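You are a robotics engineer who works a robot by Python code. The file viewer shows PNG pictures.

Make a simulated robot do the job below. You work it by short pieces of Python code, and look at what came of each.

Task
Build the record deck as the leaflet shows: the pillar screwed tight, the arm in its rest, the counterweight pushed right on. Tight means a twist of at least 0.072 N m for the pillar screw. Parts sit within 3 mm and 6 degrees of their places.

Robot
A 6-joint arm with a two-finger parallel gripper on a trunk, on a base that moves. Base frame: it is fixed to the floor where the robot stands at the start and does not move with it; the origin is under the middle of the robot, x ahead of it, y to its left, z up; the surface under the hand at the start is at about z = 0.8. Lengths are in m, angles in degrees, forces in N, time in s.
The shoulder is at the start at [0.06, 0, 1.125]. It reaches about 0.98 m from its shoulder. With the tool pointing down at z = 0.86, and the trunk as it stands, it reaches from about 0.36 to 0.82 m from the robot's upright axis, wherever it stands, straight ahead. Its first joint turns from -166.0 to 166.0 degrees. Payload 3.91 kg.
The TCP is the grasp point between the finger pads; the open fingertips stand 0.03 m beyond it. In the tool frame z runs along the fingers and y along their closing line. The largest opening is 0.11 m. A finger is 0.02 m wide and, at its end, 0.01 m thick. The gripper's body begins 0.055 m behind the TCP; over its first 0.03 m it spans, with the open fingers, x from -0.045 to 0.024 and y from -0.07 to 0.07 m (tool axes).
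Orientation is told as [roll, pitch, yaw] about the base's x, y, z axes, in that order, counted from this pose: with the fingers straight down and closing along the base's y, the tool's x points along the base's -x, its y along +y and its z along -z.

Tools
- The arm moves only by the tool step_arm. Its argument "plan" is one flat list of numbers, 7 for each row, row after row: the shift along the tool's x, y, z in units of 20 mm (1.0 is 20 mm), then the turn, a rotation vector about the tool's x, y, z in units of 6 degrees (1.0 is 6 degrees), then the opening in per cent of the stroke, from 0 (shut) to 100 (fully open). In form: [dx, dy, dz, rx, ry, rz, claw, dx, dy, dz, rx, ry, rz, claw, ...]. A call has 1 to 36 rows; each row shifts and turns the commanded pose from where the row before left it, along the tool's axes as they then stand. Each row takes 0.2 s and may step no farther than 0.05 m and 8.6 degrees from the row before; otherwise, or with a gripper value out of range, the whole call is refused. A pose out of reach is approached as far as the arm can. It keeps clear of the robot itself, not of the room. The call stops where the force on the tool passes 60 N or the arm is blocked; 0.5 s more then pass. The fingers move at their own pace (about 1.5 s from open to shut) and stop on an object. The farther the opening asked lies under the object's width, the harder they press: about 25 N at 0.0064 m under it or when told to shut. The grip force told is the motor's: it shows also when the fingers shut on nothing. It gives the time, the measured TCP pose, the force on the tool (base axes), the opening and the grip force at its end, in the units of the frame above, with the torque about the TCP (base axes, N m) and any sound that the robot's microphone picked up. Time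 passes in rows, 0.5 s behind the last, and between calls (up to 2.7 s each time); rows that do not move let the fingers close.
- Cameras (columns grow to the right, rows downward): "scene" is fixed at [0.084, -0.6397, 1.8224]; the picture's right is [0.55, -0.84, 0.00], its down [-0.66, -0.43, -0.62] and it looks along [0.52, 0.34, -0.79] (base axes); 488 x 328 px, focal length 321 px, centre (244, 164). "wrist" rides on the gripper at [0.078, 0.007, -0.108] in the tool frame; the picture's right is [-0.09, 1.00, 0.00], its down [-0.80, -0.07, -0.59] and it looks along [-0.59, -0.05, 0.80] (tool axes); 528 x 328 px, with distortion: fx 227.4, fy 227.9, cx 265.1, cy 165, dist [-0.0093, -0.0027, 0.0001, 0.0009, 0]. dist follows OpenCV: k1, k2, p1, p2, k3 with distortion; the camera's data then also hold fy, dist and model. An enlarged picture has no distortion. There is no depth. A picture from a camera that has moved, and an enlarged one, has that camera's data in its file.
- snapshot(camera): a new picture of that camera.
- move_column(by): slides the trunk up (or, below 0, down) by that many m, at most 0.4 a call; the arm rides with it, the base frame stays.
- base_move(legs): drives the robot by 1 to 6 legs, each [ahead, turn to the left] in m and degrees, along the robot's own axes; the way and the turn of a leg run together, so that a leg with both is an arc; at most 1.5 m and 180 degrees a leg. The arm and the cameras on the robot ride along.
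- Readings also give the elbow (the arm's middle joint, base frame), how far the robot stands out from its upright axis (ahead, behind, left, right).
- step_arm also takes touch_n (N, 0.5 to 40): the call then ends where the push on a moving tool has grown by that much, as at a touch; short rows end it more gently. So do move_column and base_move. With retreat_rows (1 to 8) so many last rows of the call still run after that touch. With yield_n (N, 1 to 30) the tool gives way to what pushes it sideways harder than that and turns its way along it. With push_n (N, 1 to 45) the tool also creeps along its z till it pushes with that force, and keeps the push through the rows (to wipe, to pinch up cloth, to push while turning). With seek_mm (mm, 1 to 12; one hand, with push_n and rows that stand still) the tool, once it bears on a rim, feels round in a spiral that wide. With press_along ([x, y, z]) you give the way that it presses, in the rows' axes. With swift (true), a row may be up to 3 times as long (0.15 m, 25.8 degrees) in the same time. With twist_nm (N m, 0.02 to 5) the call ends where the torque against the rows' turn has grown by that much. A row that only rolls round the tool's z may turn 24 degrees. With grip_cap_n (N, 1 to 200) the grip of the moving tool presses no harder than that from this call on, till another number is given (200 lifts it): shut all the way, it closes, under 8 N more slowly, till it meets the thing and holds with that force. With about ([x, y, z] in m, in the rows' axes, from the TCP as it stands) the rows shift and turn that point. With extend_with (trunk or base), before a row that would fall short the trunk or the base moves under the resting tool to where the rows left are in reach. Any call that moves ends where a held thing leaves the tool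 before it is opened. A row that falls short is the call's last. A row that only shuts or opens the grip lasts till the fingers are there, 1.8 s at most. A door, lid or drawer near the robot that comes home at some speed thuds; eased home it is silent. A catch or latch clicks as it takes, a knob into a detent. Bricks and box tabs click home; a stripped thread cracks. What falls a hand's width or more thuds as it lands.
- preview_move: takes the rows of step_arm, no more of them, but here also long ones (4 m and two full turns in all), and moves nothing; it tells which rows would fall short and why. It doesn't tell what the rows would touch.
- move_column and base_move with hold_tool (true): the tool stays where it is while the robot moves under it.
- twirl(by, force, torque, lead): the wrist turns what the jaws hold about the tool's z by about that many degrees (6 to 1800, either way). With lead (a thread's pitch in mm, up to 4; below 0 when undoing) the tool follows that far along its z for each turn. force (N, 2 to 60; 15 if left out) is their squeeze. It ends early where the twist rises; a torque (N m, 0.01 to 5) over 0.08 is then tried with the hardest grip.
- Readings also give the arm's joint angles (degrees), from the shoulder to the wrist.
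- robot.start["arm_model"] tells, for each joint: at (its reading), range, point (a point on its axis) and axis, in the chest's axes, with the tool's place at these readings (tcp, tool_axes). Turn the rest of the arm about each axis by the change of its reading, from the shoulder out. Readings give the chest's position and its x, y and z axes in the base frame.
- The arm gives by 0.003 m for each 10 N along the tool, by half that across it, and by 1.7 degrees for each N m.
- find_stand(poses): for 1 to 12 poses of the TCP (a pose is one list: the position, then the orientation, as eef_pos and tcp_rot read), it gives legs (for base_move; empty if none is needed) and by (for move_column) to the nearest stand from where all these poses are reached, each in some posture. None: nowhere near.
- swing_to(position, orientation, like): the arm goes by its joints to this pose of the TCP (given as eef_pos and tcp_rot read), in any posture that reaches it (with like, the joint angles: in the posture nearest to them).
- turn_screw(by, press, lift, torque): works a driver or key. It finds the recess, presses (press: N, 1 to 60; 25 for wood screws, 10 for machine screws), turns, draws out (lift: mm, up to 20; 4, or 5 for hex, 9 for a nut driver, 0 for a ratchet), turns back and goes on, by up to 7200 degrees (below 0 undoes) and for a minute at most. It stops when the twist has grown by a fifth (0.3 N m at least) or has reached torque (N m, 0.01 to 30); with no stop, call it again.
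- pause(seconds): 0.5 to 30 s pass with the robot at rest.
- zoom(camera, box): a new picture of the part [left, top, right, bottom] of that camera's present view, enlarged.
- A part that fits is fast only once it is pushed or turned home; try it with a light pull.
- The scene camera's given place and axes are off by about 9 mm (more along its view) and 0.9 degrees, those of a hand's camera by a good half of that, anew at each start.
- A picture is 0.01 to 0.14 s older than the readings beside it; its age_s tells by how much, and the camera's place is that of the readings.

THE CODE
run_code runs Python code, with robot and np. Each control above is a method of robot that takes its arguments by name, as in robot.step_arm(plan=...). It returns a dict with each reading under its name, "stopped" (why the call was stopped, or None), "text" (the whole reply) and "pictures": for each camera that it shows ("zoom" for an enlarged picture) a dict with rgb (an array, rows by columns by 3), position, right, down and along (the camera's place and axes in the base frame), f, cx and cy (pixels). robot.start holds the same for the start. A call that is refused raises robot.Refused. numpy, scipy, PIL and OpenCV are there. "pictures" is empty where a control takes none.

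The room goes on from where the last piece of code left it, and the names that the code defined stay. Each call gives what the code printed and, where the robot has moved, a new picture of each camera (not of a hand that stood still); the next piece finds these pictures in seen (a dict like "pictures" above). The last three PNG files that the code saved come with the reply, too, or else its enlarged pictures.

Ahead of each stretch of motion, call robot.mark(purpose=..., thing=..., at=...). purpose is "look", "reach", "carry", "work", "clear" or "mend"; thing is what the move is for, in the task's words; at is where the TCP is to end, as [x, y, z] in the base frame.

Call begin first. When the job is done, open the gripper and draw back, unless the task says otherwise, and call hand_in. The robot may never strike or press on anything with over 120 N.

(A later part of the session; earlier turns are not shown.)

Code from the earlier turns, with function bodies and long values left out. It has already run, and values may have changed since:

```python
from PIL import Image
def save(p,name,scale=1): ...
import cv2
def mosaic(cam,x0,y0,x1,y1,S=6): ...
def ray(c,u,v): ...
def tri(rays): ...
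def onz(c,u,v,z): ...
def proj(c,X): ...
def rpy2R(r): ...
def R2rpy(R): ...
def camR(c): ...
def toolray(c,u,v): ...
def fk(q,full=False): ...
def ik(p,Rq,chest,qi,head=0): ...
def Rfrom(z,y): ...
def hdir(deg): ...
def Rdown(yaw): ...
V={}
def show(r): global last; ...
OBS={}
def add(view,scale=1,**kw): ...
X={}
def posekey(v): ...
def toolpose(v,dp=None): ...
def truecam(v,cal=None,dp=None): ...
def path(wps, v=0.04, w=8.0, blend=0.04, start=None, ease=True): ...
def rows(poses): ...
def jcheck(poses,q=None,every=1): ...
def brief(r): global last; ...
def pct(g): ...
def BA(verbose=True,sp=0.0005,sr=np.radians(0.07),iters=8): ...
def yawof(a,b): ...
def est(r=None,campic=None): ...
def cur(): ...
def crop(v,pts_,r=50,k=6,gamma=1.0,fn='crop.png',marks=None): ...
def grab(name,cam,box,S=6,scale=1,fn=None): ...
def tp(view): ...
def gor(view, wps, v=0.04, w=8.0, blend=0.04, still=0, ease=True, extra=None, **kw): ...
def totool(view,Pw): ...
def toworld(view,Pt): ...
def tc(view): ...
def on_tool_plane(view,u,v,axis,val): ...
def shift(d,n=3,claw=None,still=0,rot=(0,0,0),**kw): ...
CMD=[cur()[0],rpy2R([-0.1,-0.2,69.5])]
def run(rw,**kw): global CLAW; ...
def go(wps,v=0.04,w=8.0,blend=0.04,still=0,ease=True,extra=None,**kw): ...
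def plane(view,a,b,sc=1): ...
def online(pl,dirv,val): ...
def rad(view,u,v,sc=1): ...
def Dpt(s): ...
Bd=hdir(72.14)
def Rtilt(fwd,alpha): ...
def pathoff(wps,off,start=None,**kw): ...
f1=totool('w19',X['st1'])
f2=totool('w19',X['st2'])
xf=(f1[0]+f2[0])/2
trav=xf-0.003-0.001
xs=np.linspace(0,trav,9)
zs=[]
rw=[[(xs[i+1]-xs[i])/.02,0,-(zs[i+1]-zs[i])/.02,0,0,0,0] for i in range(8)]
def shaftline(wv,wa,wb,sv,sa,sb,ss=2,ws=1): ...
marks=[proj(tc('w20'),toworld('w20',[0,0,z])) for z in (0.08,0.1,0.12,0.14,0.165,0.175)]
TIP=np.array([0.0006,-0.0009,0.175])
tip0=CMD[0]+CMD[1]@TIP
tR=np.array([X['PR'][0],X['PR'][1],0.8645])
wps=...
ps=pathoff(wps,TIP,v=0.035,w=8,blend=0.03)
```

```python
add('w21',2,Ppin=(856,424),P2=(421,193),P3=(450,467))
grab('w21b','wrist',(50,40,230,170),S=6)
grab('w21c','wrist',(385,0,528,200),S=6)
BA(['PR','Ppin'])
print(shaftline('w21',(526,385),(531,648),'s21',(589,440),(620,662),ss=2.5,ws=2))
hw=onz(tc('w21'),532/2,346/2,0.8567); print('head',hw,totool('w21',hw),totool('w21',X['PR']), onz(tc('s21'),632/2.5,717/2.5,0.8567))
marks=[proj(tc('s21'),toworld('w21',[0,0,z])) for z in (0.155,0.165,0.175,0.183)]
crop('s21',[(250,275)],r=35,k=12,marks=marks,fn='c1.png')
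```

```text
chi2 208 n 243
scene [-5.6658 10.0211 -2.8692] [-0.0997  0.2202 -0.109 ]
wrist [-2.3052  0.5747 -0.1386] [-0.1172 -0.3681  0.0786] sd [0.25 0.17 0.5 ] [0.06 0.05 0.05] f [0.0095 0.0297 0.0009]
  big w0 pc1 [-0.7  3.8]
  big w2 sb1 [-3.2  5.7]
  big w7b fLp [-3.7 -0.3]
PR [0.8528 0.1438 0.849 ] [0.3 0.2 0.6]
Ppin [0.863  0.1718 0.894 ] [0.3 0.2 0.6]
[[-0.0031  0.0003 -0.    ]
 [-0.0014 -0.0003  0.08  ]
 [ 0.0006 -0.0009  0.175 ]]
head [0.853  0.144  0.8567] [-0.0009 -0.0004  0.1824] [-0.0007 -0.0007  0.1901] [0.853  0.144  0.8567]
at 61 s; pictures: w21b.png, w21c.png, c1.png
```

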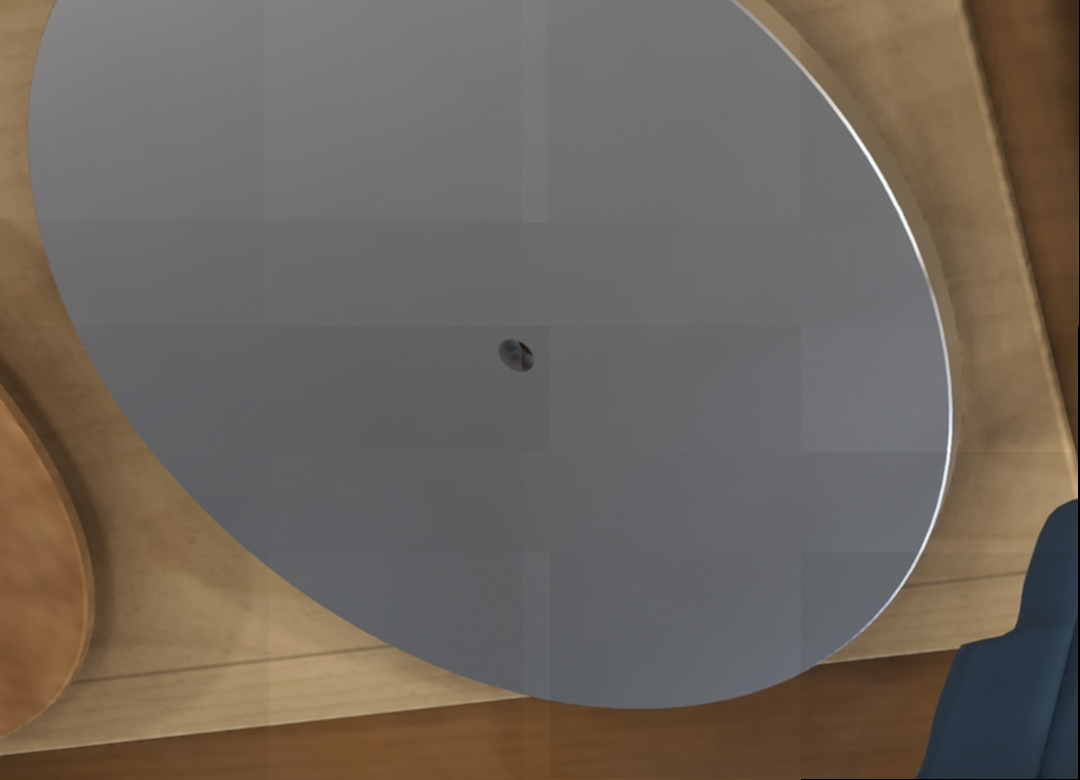

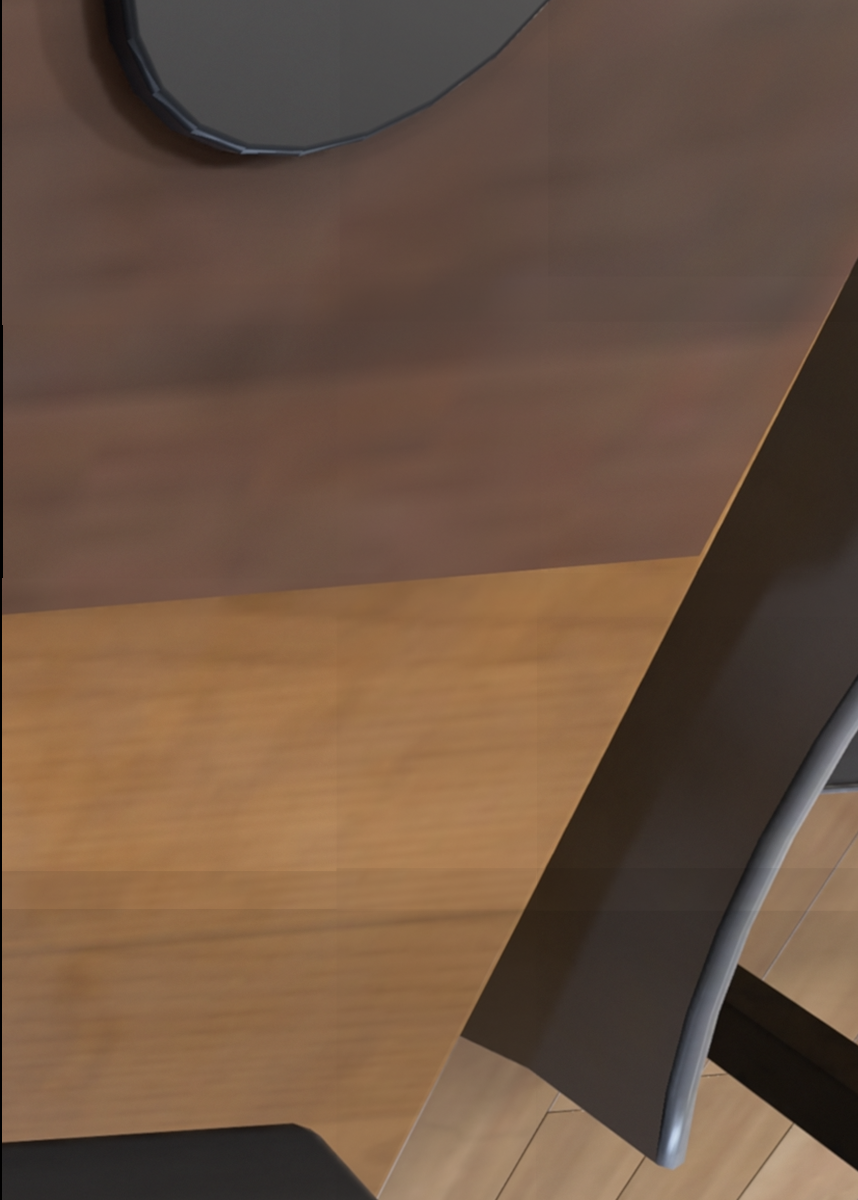

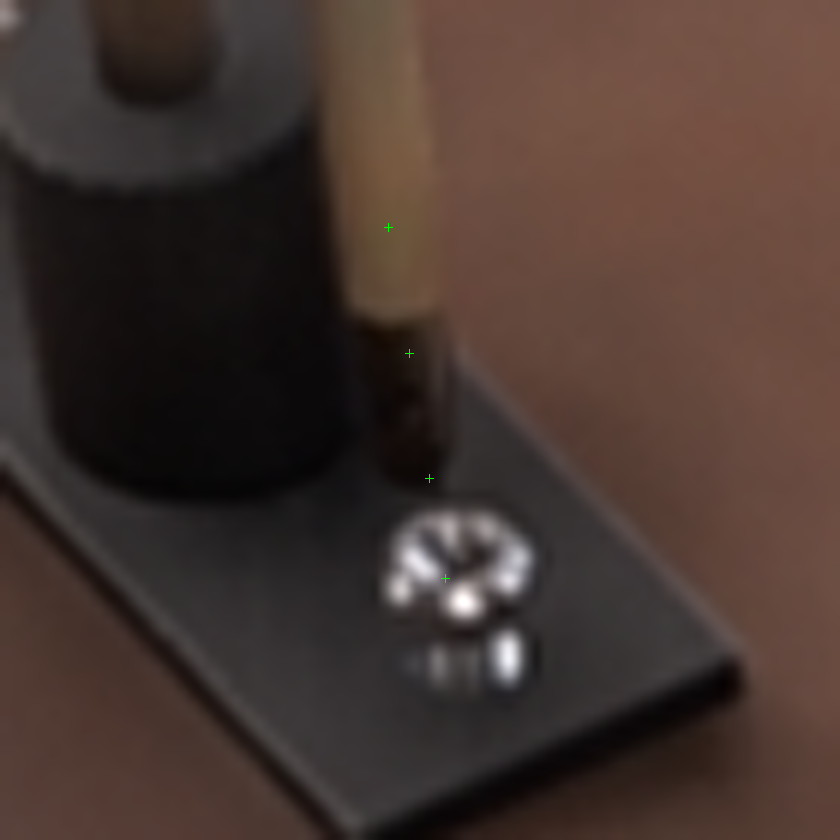

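```python
add('w21b',1,plat=(516,355))
robot.mark(purpose='work',thing='pillar screw',at=[0.853,0.1445,1.025])
r=shift([-0.0016,0.0004,0.002],n=1)
r=robot.turn_screw(by=2700,press=10,torque=0.15); brief(r)
CMD[0],CMD[1]=est()
grab('w22','wrist',(200,45,330,205),S=6,scale=1.3);
grab('s22','scene',(150,60,231,125),scale=2.5);
```

```text
time_s: 61.2 | eef_pos: [0.8538, 0.1455, 1.0375] | tcp_rot: [-0.1, 0.1, -20.0] | wrist_force: [-0.6, -1.0, -1.1] | ft_torque: [0.01, -0.02, 0.03] | finger_gap: 0.0317 | grip_force: 24.8 | joint angles: [-13.7, 39.0, 0.0, 84.0, 0.0, 57.2, 33.8] | joints allow a turn about the tool's z of: [130.0, -200.0]
   meas-cmd mm [-0.9  0.7  0.1] deg [-0.04  0.13 -0.04]
Traceback (most recent call last):
  File "code46", line 5, in <module>
    r=robot.turn_screw(by=2700,press=10,torque=0.15); brief(r)
Refused: null is not a number from 0 to 20
at 61 s; pictures: scene, wrist
```

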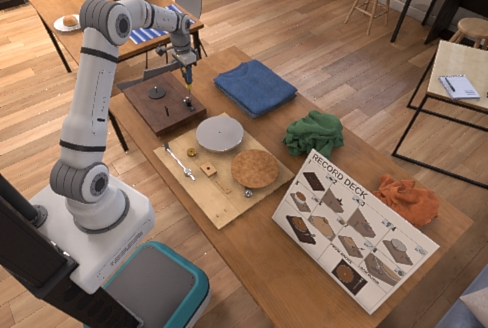

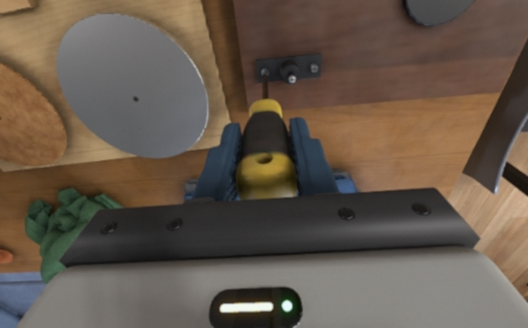

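```python
r=robot.turn_screw(by=2700,press=10,lift=4,torque=0.15); brief(r)
CMD[0],CMD[1]=est()
grab('w22','wrist',(200,45,330,205),S=6,scale=1.3);
grab('s22','scene',(150,60,231,125),scale=2.5);
```

```text
time_s: 119.4 | eef_pos: [0.8528, 0.1441, 1.034] | tcp_rot: [0.1, -0.2, -121.4] | wrist_force: [-0.4, -0.1, -1.2] | ft_torque: [0.04, -0.01, -0.02] | finger_gap: 0.0317 | grip_force: 24.5 | joint angles: [-13.7, 39.0, 0.0, 84.6, -0.1, 56.3, 135.1] | turned: 483.0
at 119 s; pictures: scene, wrist, w22.png, s22.png
```

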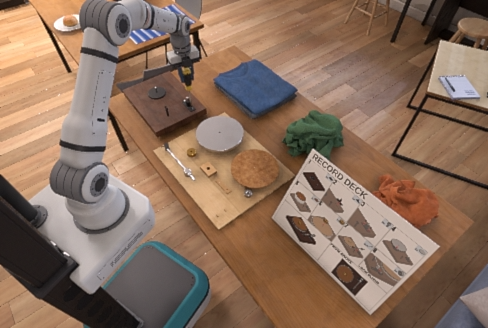

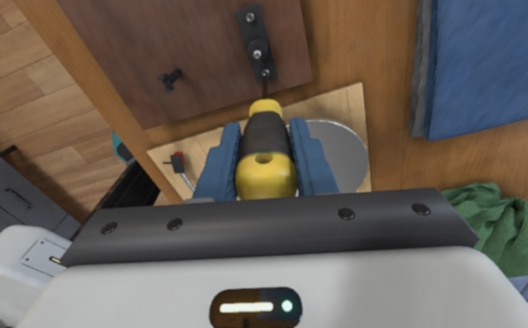

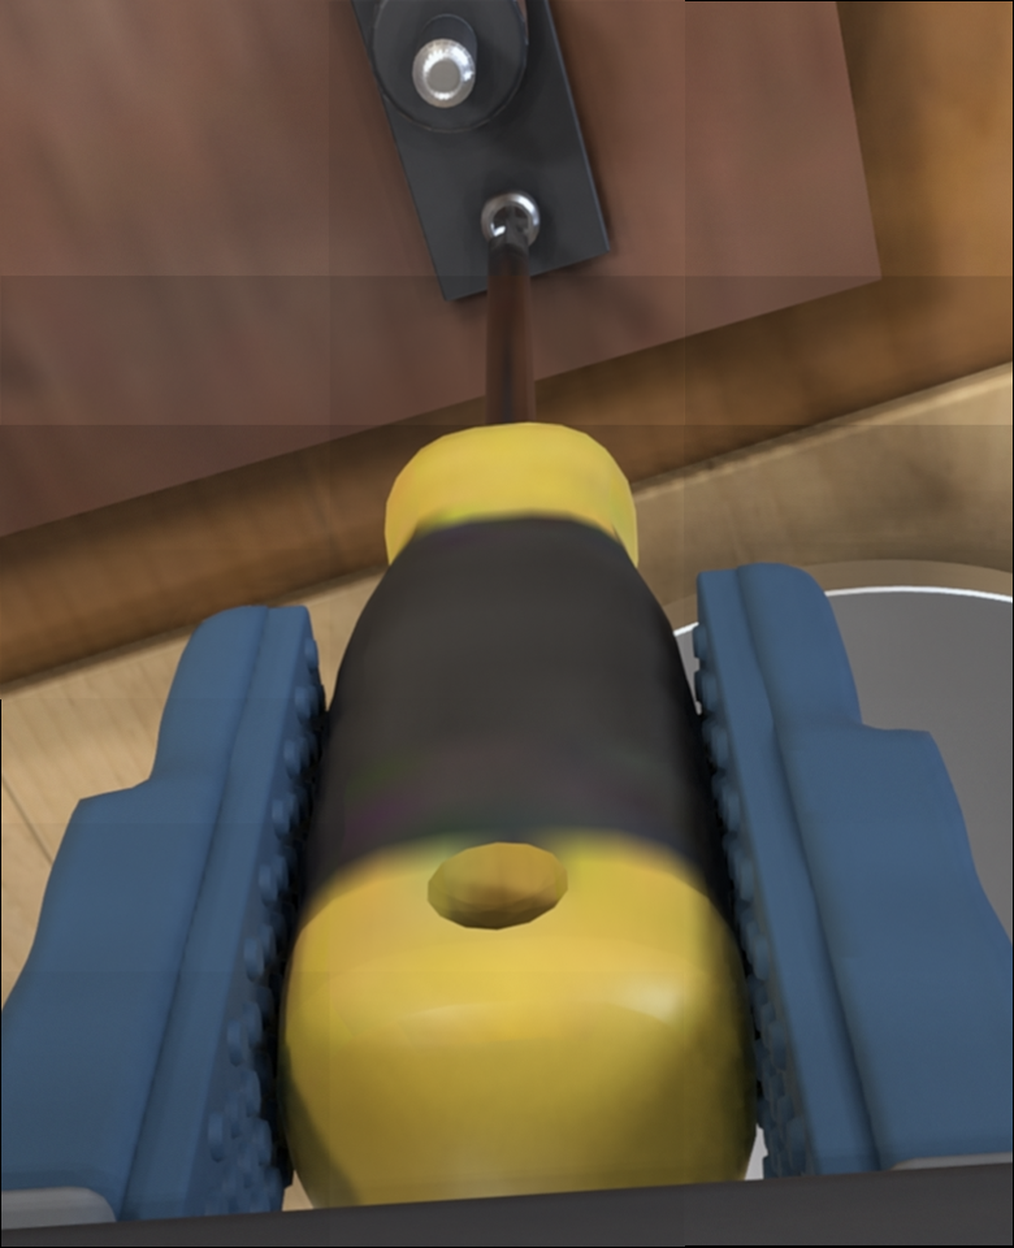

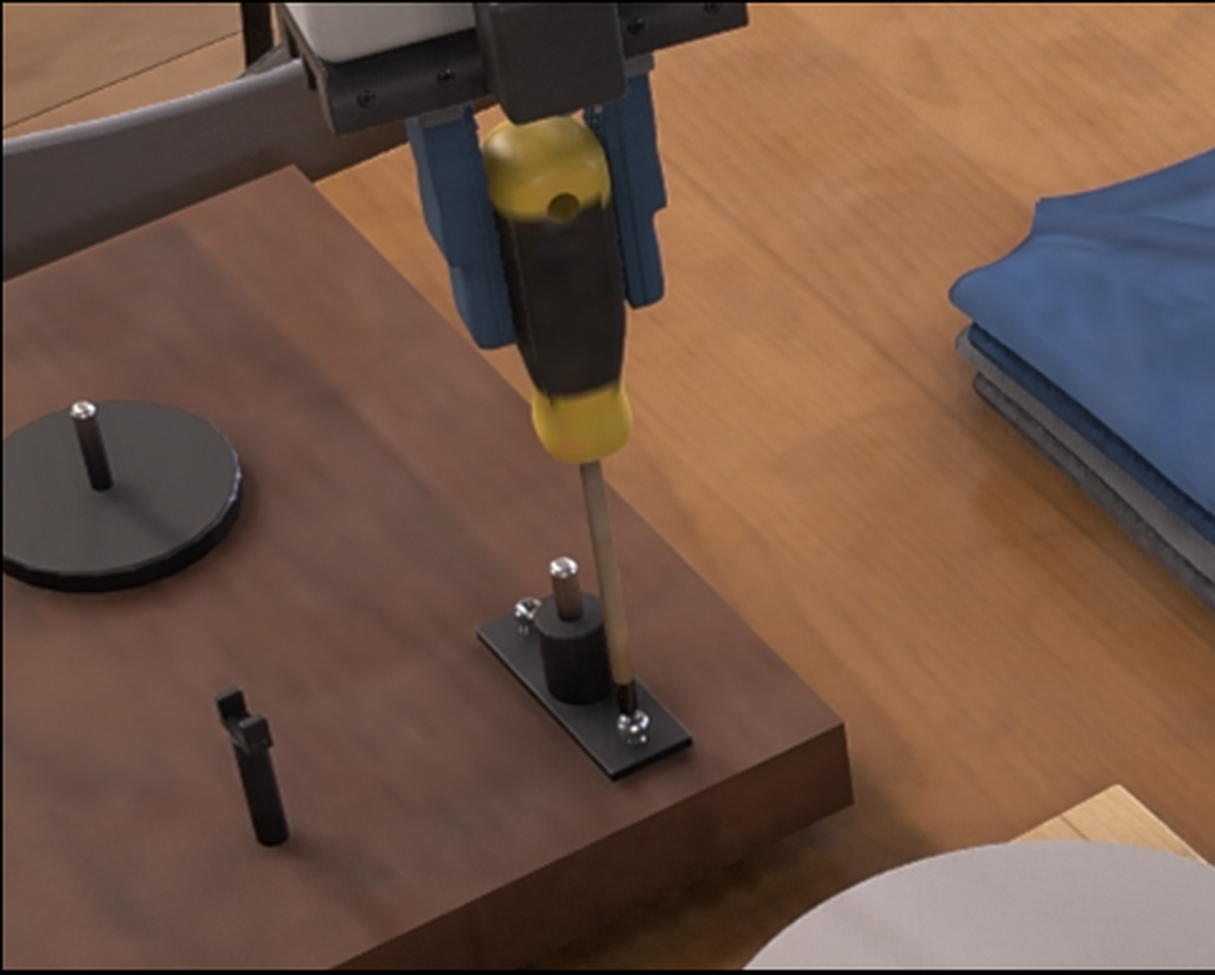

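```python
def headz(view,u,v,sc,xy):
    o,d=ray(tc(view),u/sc,v/sc); t=np.linalg.lstsq(d[:2,None],np.array(xy[:2])-o[:2],rcond=None)[0][0]; return (o+d*t)[2]
print(headz('s21',632,717,2.5,X['PR']),headz('s22',633,722,2.5,X['PR']))
r=robot.turn_screw(by=2200,press=10,lift=4,torque=0.15); brief(r)
CMD[0],CMD[1]=est()
grab('w23','wrist',(221,45,309,100),S=6,scale=1.5);
grab('s23','scene',(150,60,231,125),scale=2.5);
```

```text
0.8570399556405214 0.8550792113631941
time_s: 165.6 | eef_pos: [0.8526, 0.1438, 1.0308] | tcp_rot: [0.1, -0.1, -101.7] | wrist_force: [-0.6, 0.3, -0.8] | ft_torque: [0.0, -0.04, -0.01] | finger_gap: 0.0317 | grip_force: 24.6 | joint angles: [-13.7, 39.0, 0.0, 84.9, -0.2, 56.0, 115.5] | turned: 913.0
at 166 s; pictures: scene, wrist, w23.png, s23.png
```

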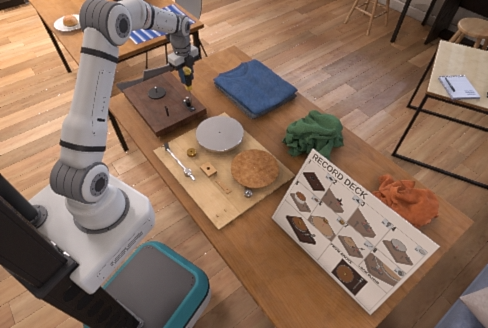

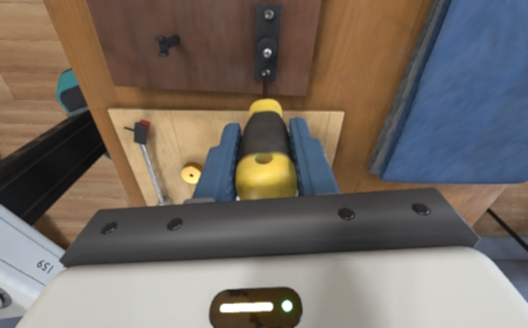

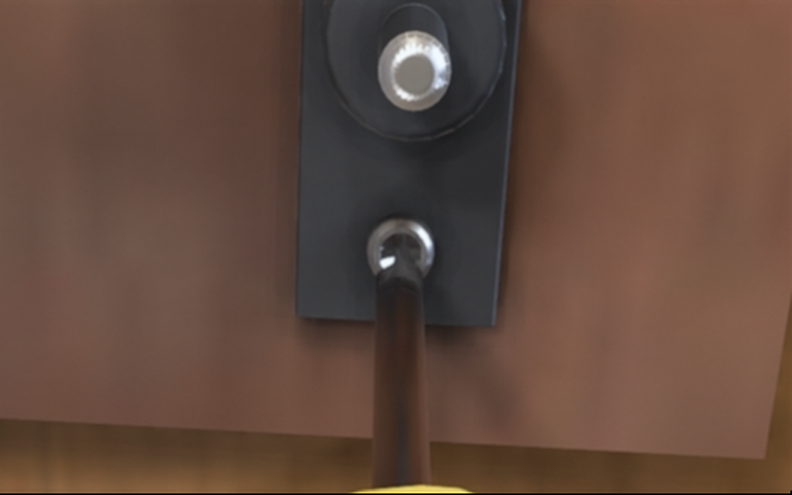

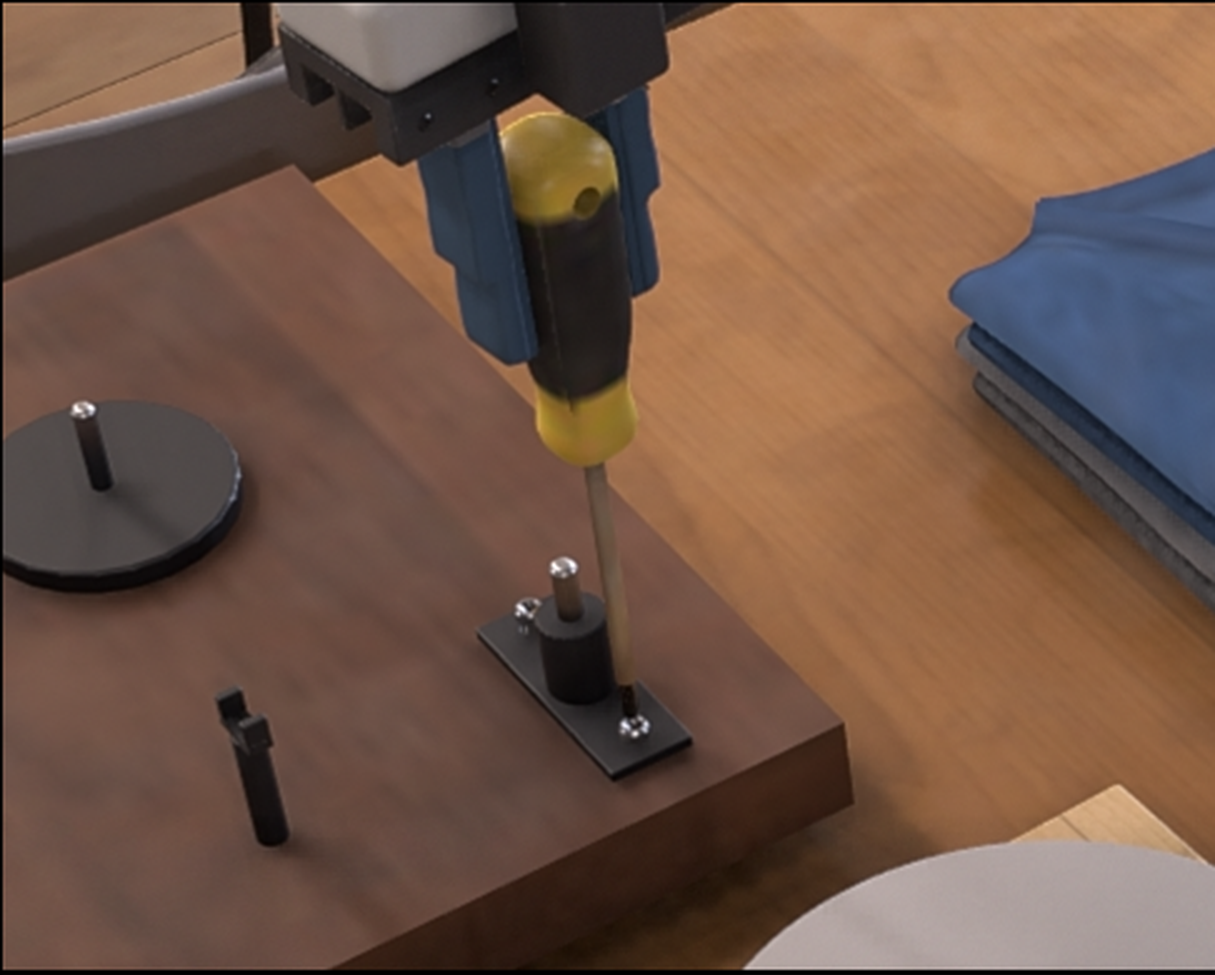

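```python
print(r['text']); print(r['stopped'], [k for k in r])
print(headz('s23',634,727,2.5,X['PR']))
ims=[]
for n in ('s21','s22','s23'):
    im=cv2.getRectSubPix(V[n]['rgb'],(40,44),(253,288)); ims.append(cv2.resize(im,None,fx=12,fy=12,interpolation=cv2.INTER_CUBIC))
Image.fromarray(np.hstack(ims)).save('c1.png')
```

```text
time_s: 165.6
eef_pos: [0.8526, 0.1438, 1.0308]
tcp_rot: [0.1, -0.1, -101.7]
wrist_force: [-0.6, 0.3, -0.8]
ft_torque: [0.0, -0.04, -0.01]
finger_gap: 0.0317
grip_force: 24.6
joint angles: [-13.7, 39.0, 0.0, 84.9, -0.2, 56.0, 115.5]
elbow: [0.534, 0.0664, 1.4095]
trunk travel left (down, up): [-0.55, 0.06]
robot x, y, heading: [0.1985, 0.0006, -0.1]
stands out: [0.712, 0.26, 0.263, 0.263]
chest position: [0.2003, 0.0, 1.125]
chest axes: [[1.0, 0.0, -0.0002], [0.0, 1.0, -0.0001], [0.0002, 0.0001, 1.0]]
turned: 913.0
None ['stopped', 'text', 'time_s', 'eef_pos', 'tcp_rot', 'wrist_force', 'ft_torque', 'finger_gap', 'grip_force', 'joint angles', 'elbow', 'trunk travel left (down, up)', 'robot x, y, heading', 'stands out', 'chest position', 'chest axes', 'turned', 'pictures']
0.8531141833682127
at 166 s; pictures: c1.png
```

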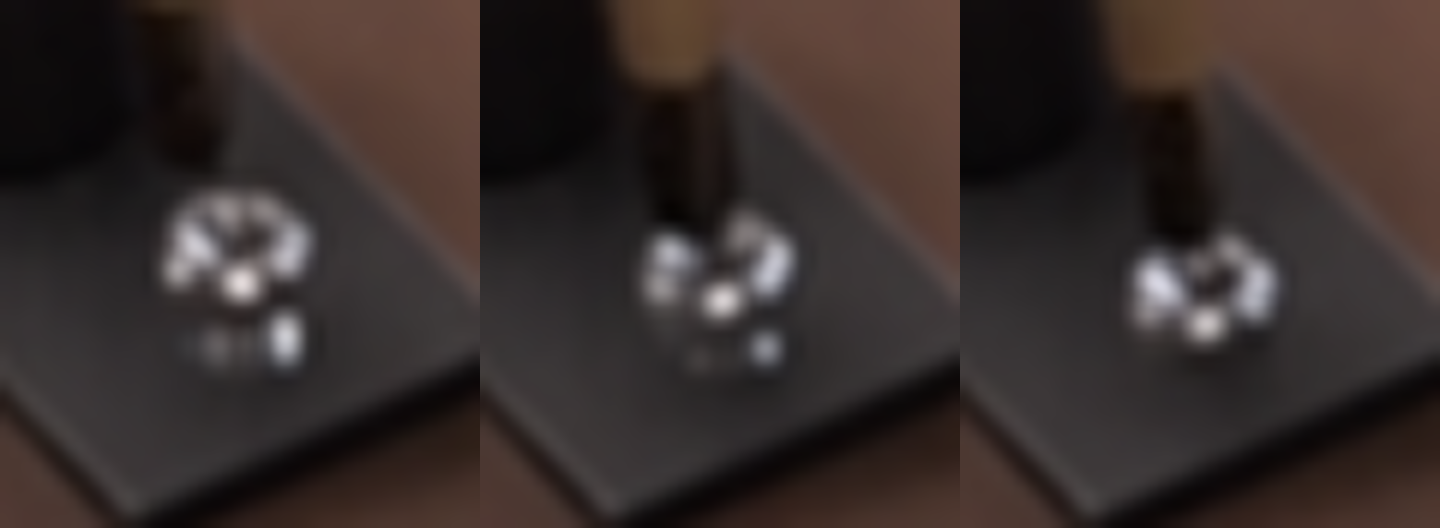

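```python
r=robot.turn_screw(by=1200,press=10,lift=4,torque=0.15); brief(r)
CMD[0],CMD[1]=est()
grab('w24','wrist',(221,45,309,100),S=6,scale=1.5);
grab('s24','scene',(150,60,231,125),scale=2.5);
ims=[]
for n in ('s21','s23','s24'):
    im=cv2.getRectSubPix(V[n]['rgb'],(40,44),(253,288)); ims.append(cv2.resize(im,None,fx=12,fy=12,interpolation=cv2.INTER_CUBIC))
Image.fromarray(np.hstack(ims)).save('c1.png')
```

```text
time_s: 191.9 | eef_pos: [0.8542, 0.1456, 1.025] | tcp_rot: [-0.1, 0.2, 70.1] | wrist_force: [0.8, 0.0, 0.9] | ft_torque: [0.0, 0.03, 0.0] | finger_gap: 0.0317 | grip_force: 24.4 | joint angles: [-13.8, 39.8, 0.0, 84.5, -0.1, 55.8, -56.3] | turned: 369.0 | stopped: the twist has grown
at 192 s; pictures: scene, wrist, w24.png, s24.png, c1.png
```

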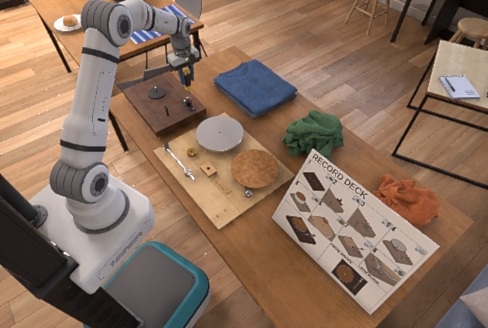

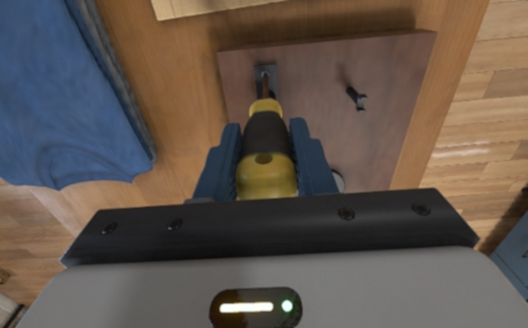

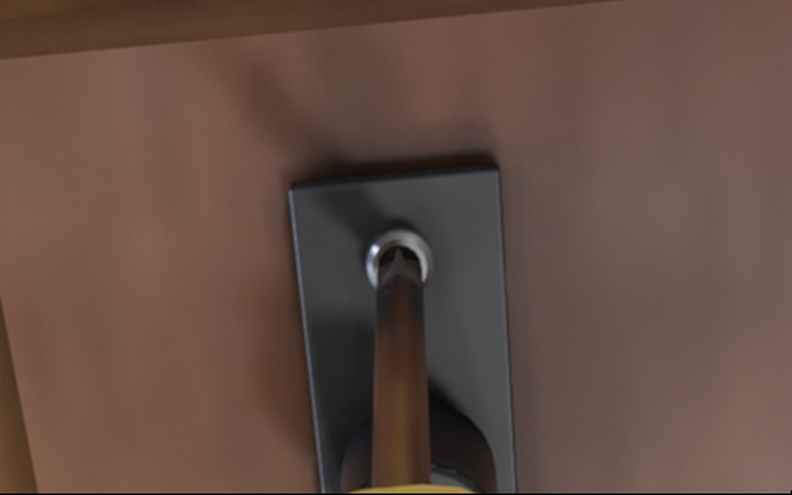

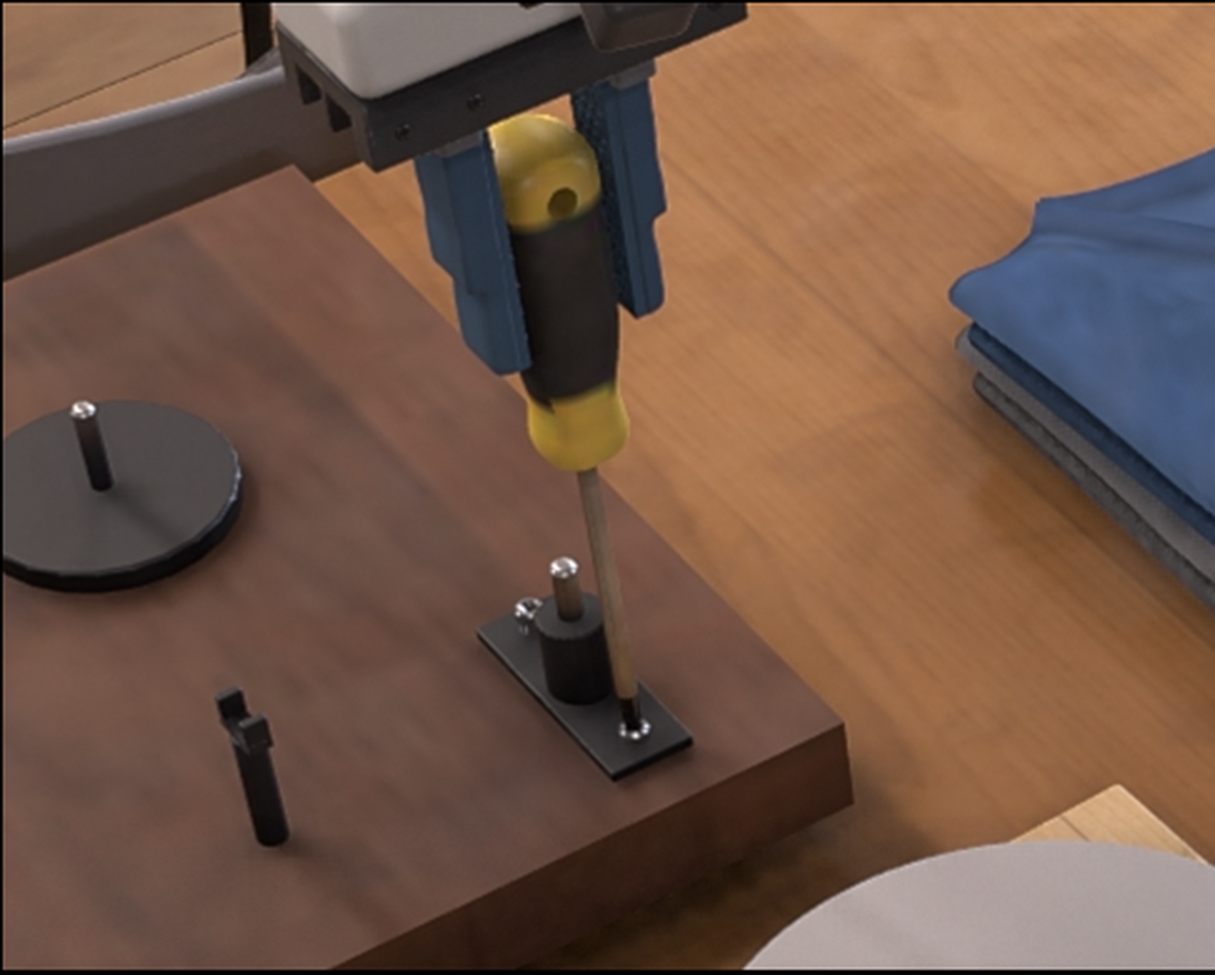

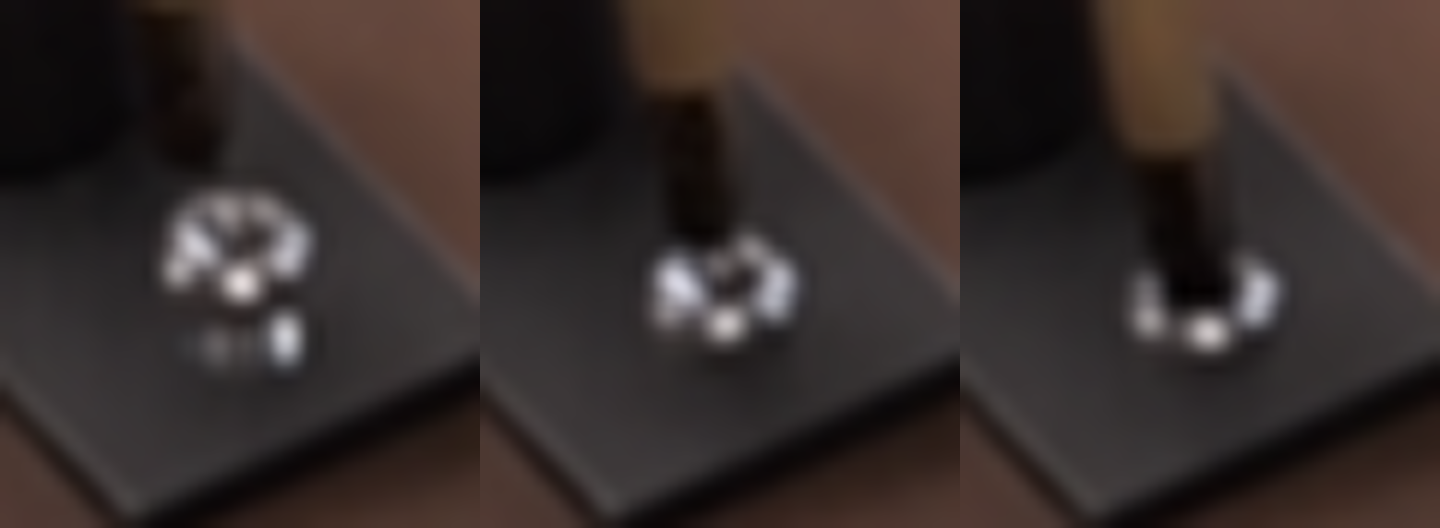

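```python
y0=last['tcp_rot'][2]
r=run([[0,0,0,0,0,1.0/6,0]]*20,push_n=8,twist_nm=0.11)
print('turned',y0-last['tcp_rot'][2])
for i in range(2): print(robot.snapshot(camera='wrist').get('ft_torque'))
grab('w25','wrist',(221,45,309,100),S=6,scale=1.5);
```

```text
time_s: 194.6 | eef_pos: [0.8545, 0.1456, 1.025] | tcp_rot: [-0.1, 0.3, 60.6] | wrist_force: [-0.5, -0.8, 0.7] | ft_torque: [-0.05, 0.05, 0.02] | finger_gap: 0.0317 | grip_force: 24.9 | joint angles: [-13.8, 39.8, 0.0, 84.5, -0.1, 55.9, -46.7] | joints allow a turn about the tool's z of: [220.0, -120.0] | stopped in row 12: the torque grew by the amount asked; the commanded pose is now the measured one
   meas-cmd mm [ 0. -0. -0.] deg [-0.05  0.1   2.45]
turned 9.499999999999993
None
None
at 195 s; pictures: scene, wrist, w25.png
```

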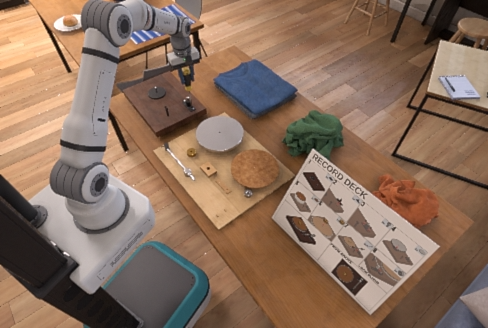

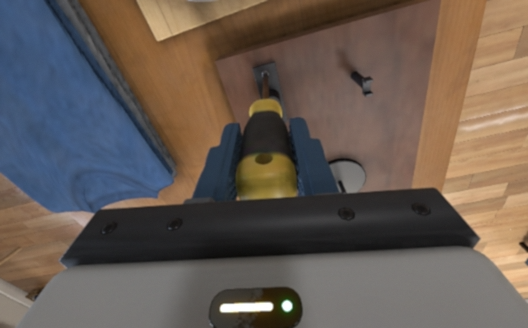

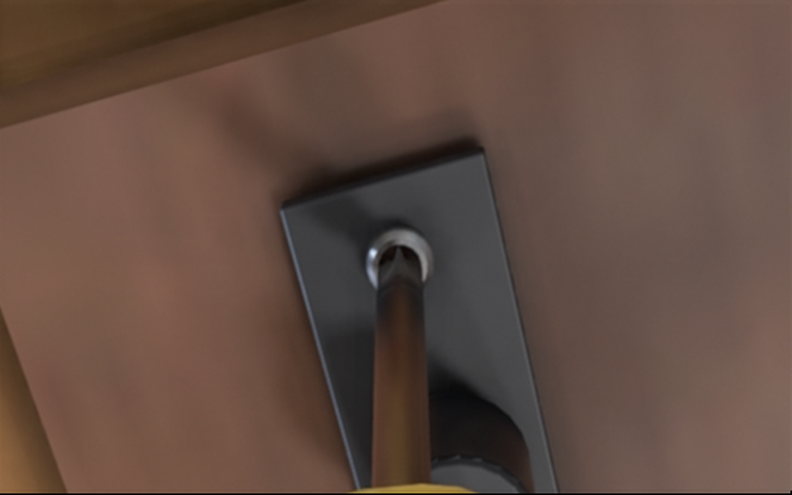

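```python
p=CMD[0].copy(); d=X['PL']-X['PR']; d[2]=0
robot.mark(purpose='carry',thing='screwdriver',at=(p+d+[0,0,0.012]).tolist())
r=go([(p+[0,0,0.06],None,0),(p+d+[0,0,0.06],None,0),(p+d+[0,0,0.012],None,0)],v=0.022,blend=0.018,still=1)
grab('w26','wrist',(221,45,309,100),S=6,scale=2);
grab('s26','scene',(150,60,231,125),scale=2.5);
```

```text
time_s: 197.2 | eef_pos: [0.8763, 0.2027, 1.0373] | tcp_rot: [-0.1, 0.2, 60.6] | wrist_force: [-0.5, 0.0, -0.5] | ft_torque: [0.02, -0.01, -0.05] | finger_gap: 0.0317 | grip_force: 24.8 | joint angles: [-18.2, 44.0, 0.0, 74.6, -0.1, 61.5, -42.3] | joints allow a turn about the tool's z of: [210.0, -130.0]
   meas-cmd mm [1.  0.5 0. ] deg [ 0.05 -0.07 -0.  ]
at 197 s; pictures: scene, wrist, w26.png, s26.png
```

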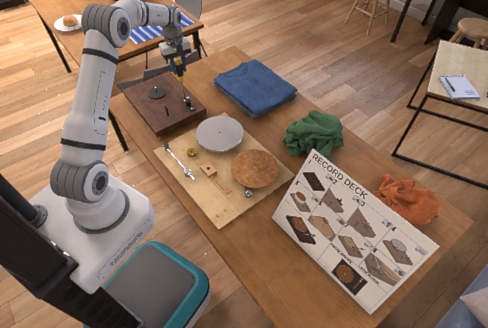

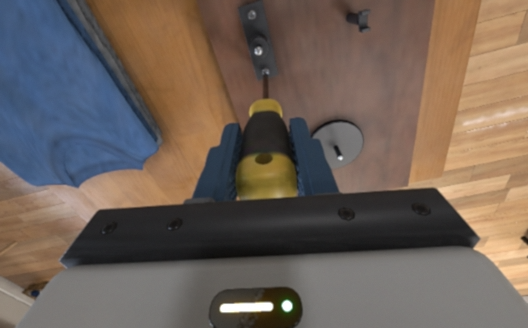

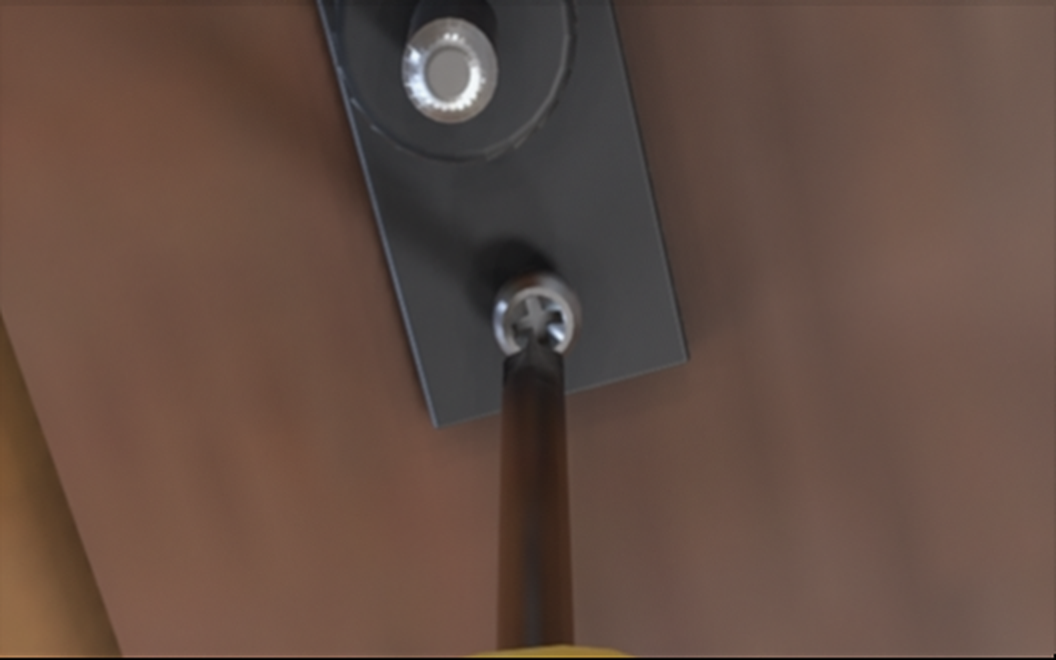

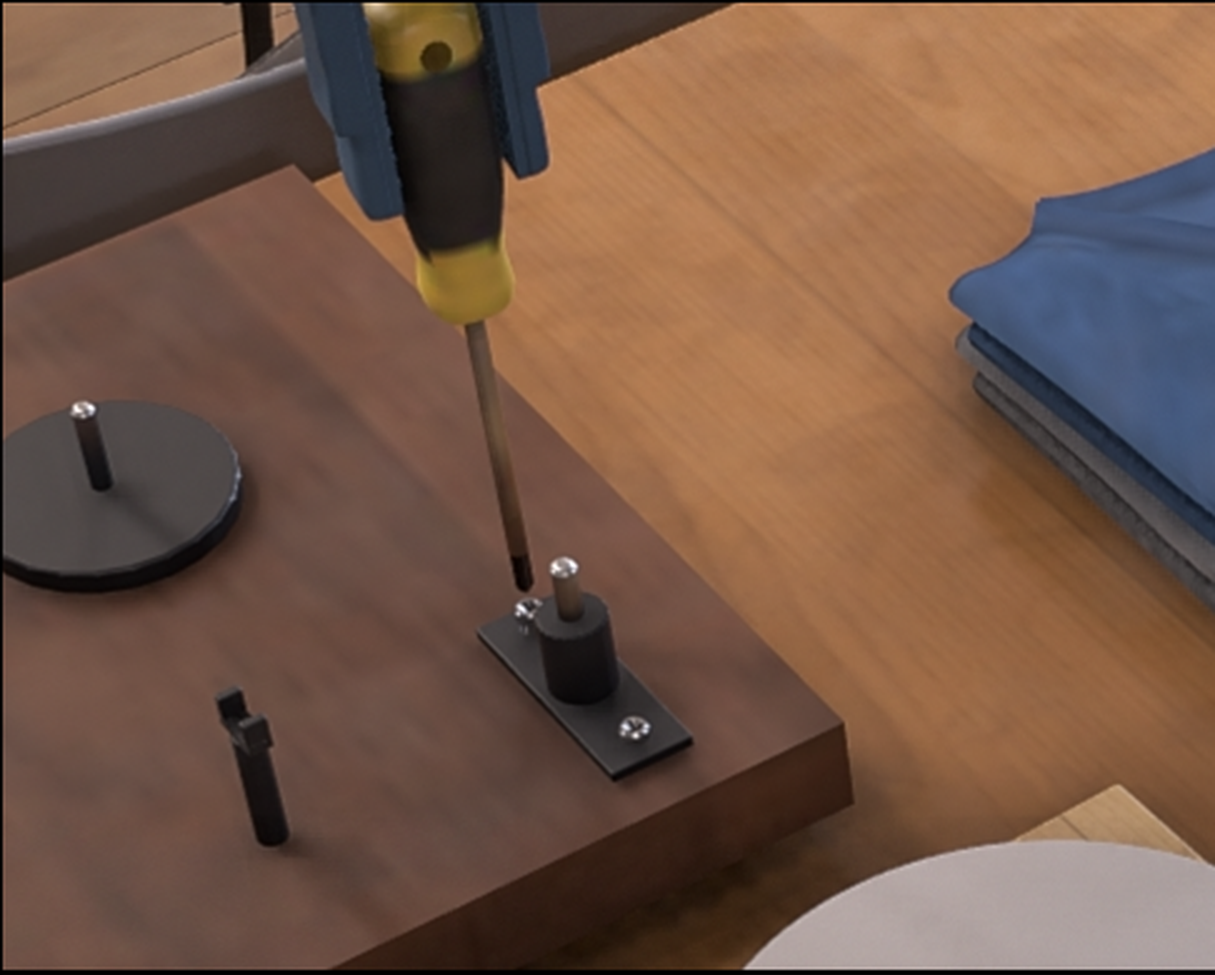

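```python
add('w26',2,Ppin=(449,71),P1=(689,359),P4=(436,427))
grab('w26b','wrist',(295,110,383,185),S=6,scale=2);
BA(['PL','Ppin'])
print(shaftline('w26',(533,385),(536,645),'s26',(474,325),(519,552),ss=2.5,ws=2))
hw=onz(tc('w26'),537/2,319/2,0.8568); print('head',hw,totool('w26',hw),totool('w26',X['PL']))
```

```text
chi2 211 n 247
scene [-5.7652  9.9021 -2.8199] [-0.0963  0.2192 -0.0978]
wrist [-2.3227  0.5625 -0.1677] [-0.1103 -0.3652  0.0948] sd [0.25 0.17 0.49] [0.06 0.05 0.05] f [0.0095 0.0297 0.0009]
  big w0 pc1 [-0.7  3.8]
  big w2 sb1 [-3.1  5.7]
  big w7b fLp [-3.8 -0.3]
PL [0.8736 0.2001 0.8489] [0.3 0.3 0.6]
Ppin [0.8631 0.1719 0.894 ] [0.2 0.2 0.6]
[[-0.0084 -0.0002  0.    ]
 [-0.0043 -0.0002  0.08  ]
 [ 0.0007 -0.0001  0.175 ]]
head [0.8738 0.2001 0.8568] [0.0021 0.0004 0.1806] [0.0021 0.0006 0.1885]
at 197 s; pictures: w26b.png
```

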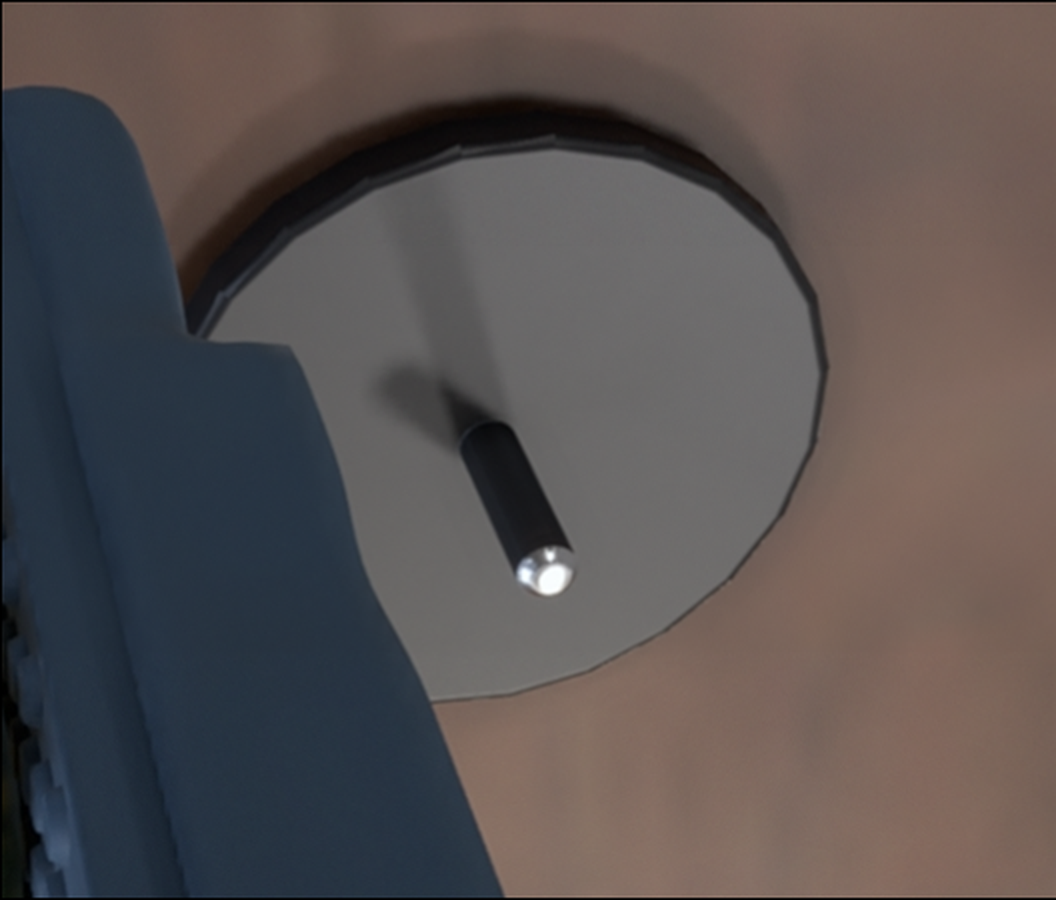

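```python
add('w26b',2,spt=(551,578),spb=(487,443))
robot.mark(purpose='work',thing='second pillar screw',at=[0.875,0.201,1.025])
r=shift([0.0013,0.0005,0.0005],n=1)
r=robot.turn_screw(by=2400,press=10,lift=4,torque=0.15); brief(r)
CMD[0],CMD[1]=est()
grab('w27','wrist',(221,45,309,100),S=6,scale=1.5);
grab('s27','scene',(150,60,231,125),scale=2);
def strip(ns,c=(211,246)):
    Image.fromarray(np.hstack([cv2.resize(cv2.getRectSubPix(V[n]['rgb'],(40,44),c),None,fx=10,fy=10,interpolation=cv2.INTER_CUBIC) for n in ns])).save('c1.png')
strip(['s26','s27'])
```

```text
time_s: 197.6 | eef_pos: [0.8734, 0.2013, 1.0358] | tcp_rot: [-0.1, 0.2, 60.6] | wrist_force: [0.1, 0.0, -0.9] | ft_torque: [0.0, 0.0, 0.0] | finger_gap: 0.0317 | grip_force: 24.6 | joint angles: [-18.2, 43.8, 0.0, 75.1, -0.1, 61.1, -42.4] | joints allow a turn about the tool's z of: [210.0, -130.0]
   meas-cmd mm [-0.4  0.3 -0.6] deg [ 0.06 -0.11  0.05]
time_s: 259.3 | eef_pos: [0.8739, 0.1999, 1.034] | tcp_rot: [0.0, -0.1, -115.6] | wrist_force: [0.6, -0.8, -1.3] | ft_torque: [-0.04, -0.01, -0.02] | finger_gap: 0.0317 | grip_force: 24.3 | joint angles: [-18.1, 43.9, 0.0, 75.5, 0.0, 60.8, 133.7] | turned: 383.0
at 259 s; pictures: scene, wrist, w27.png, s27.png, c1.png
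```

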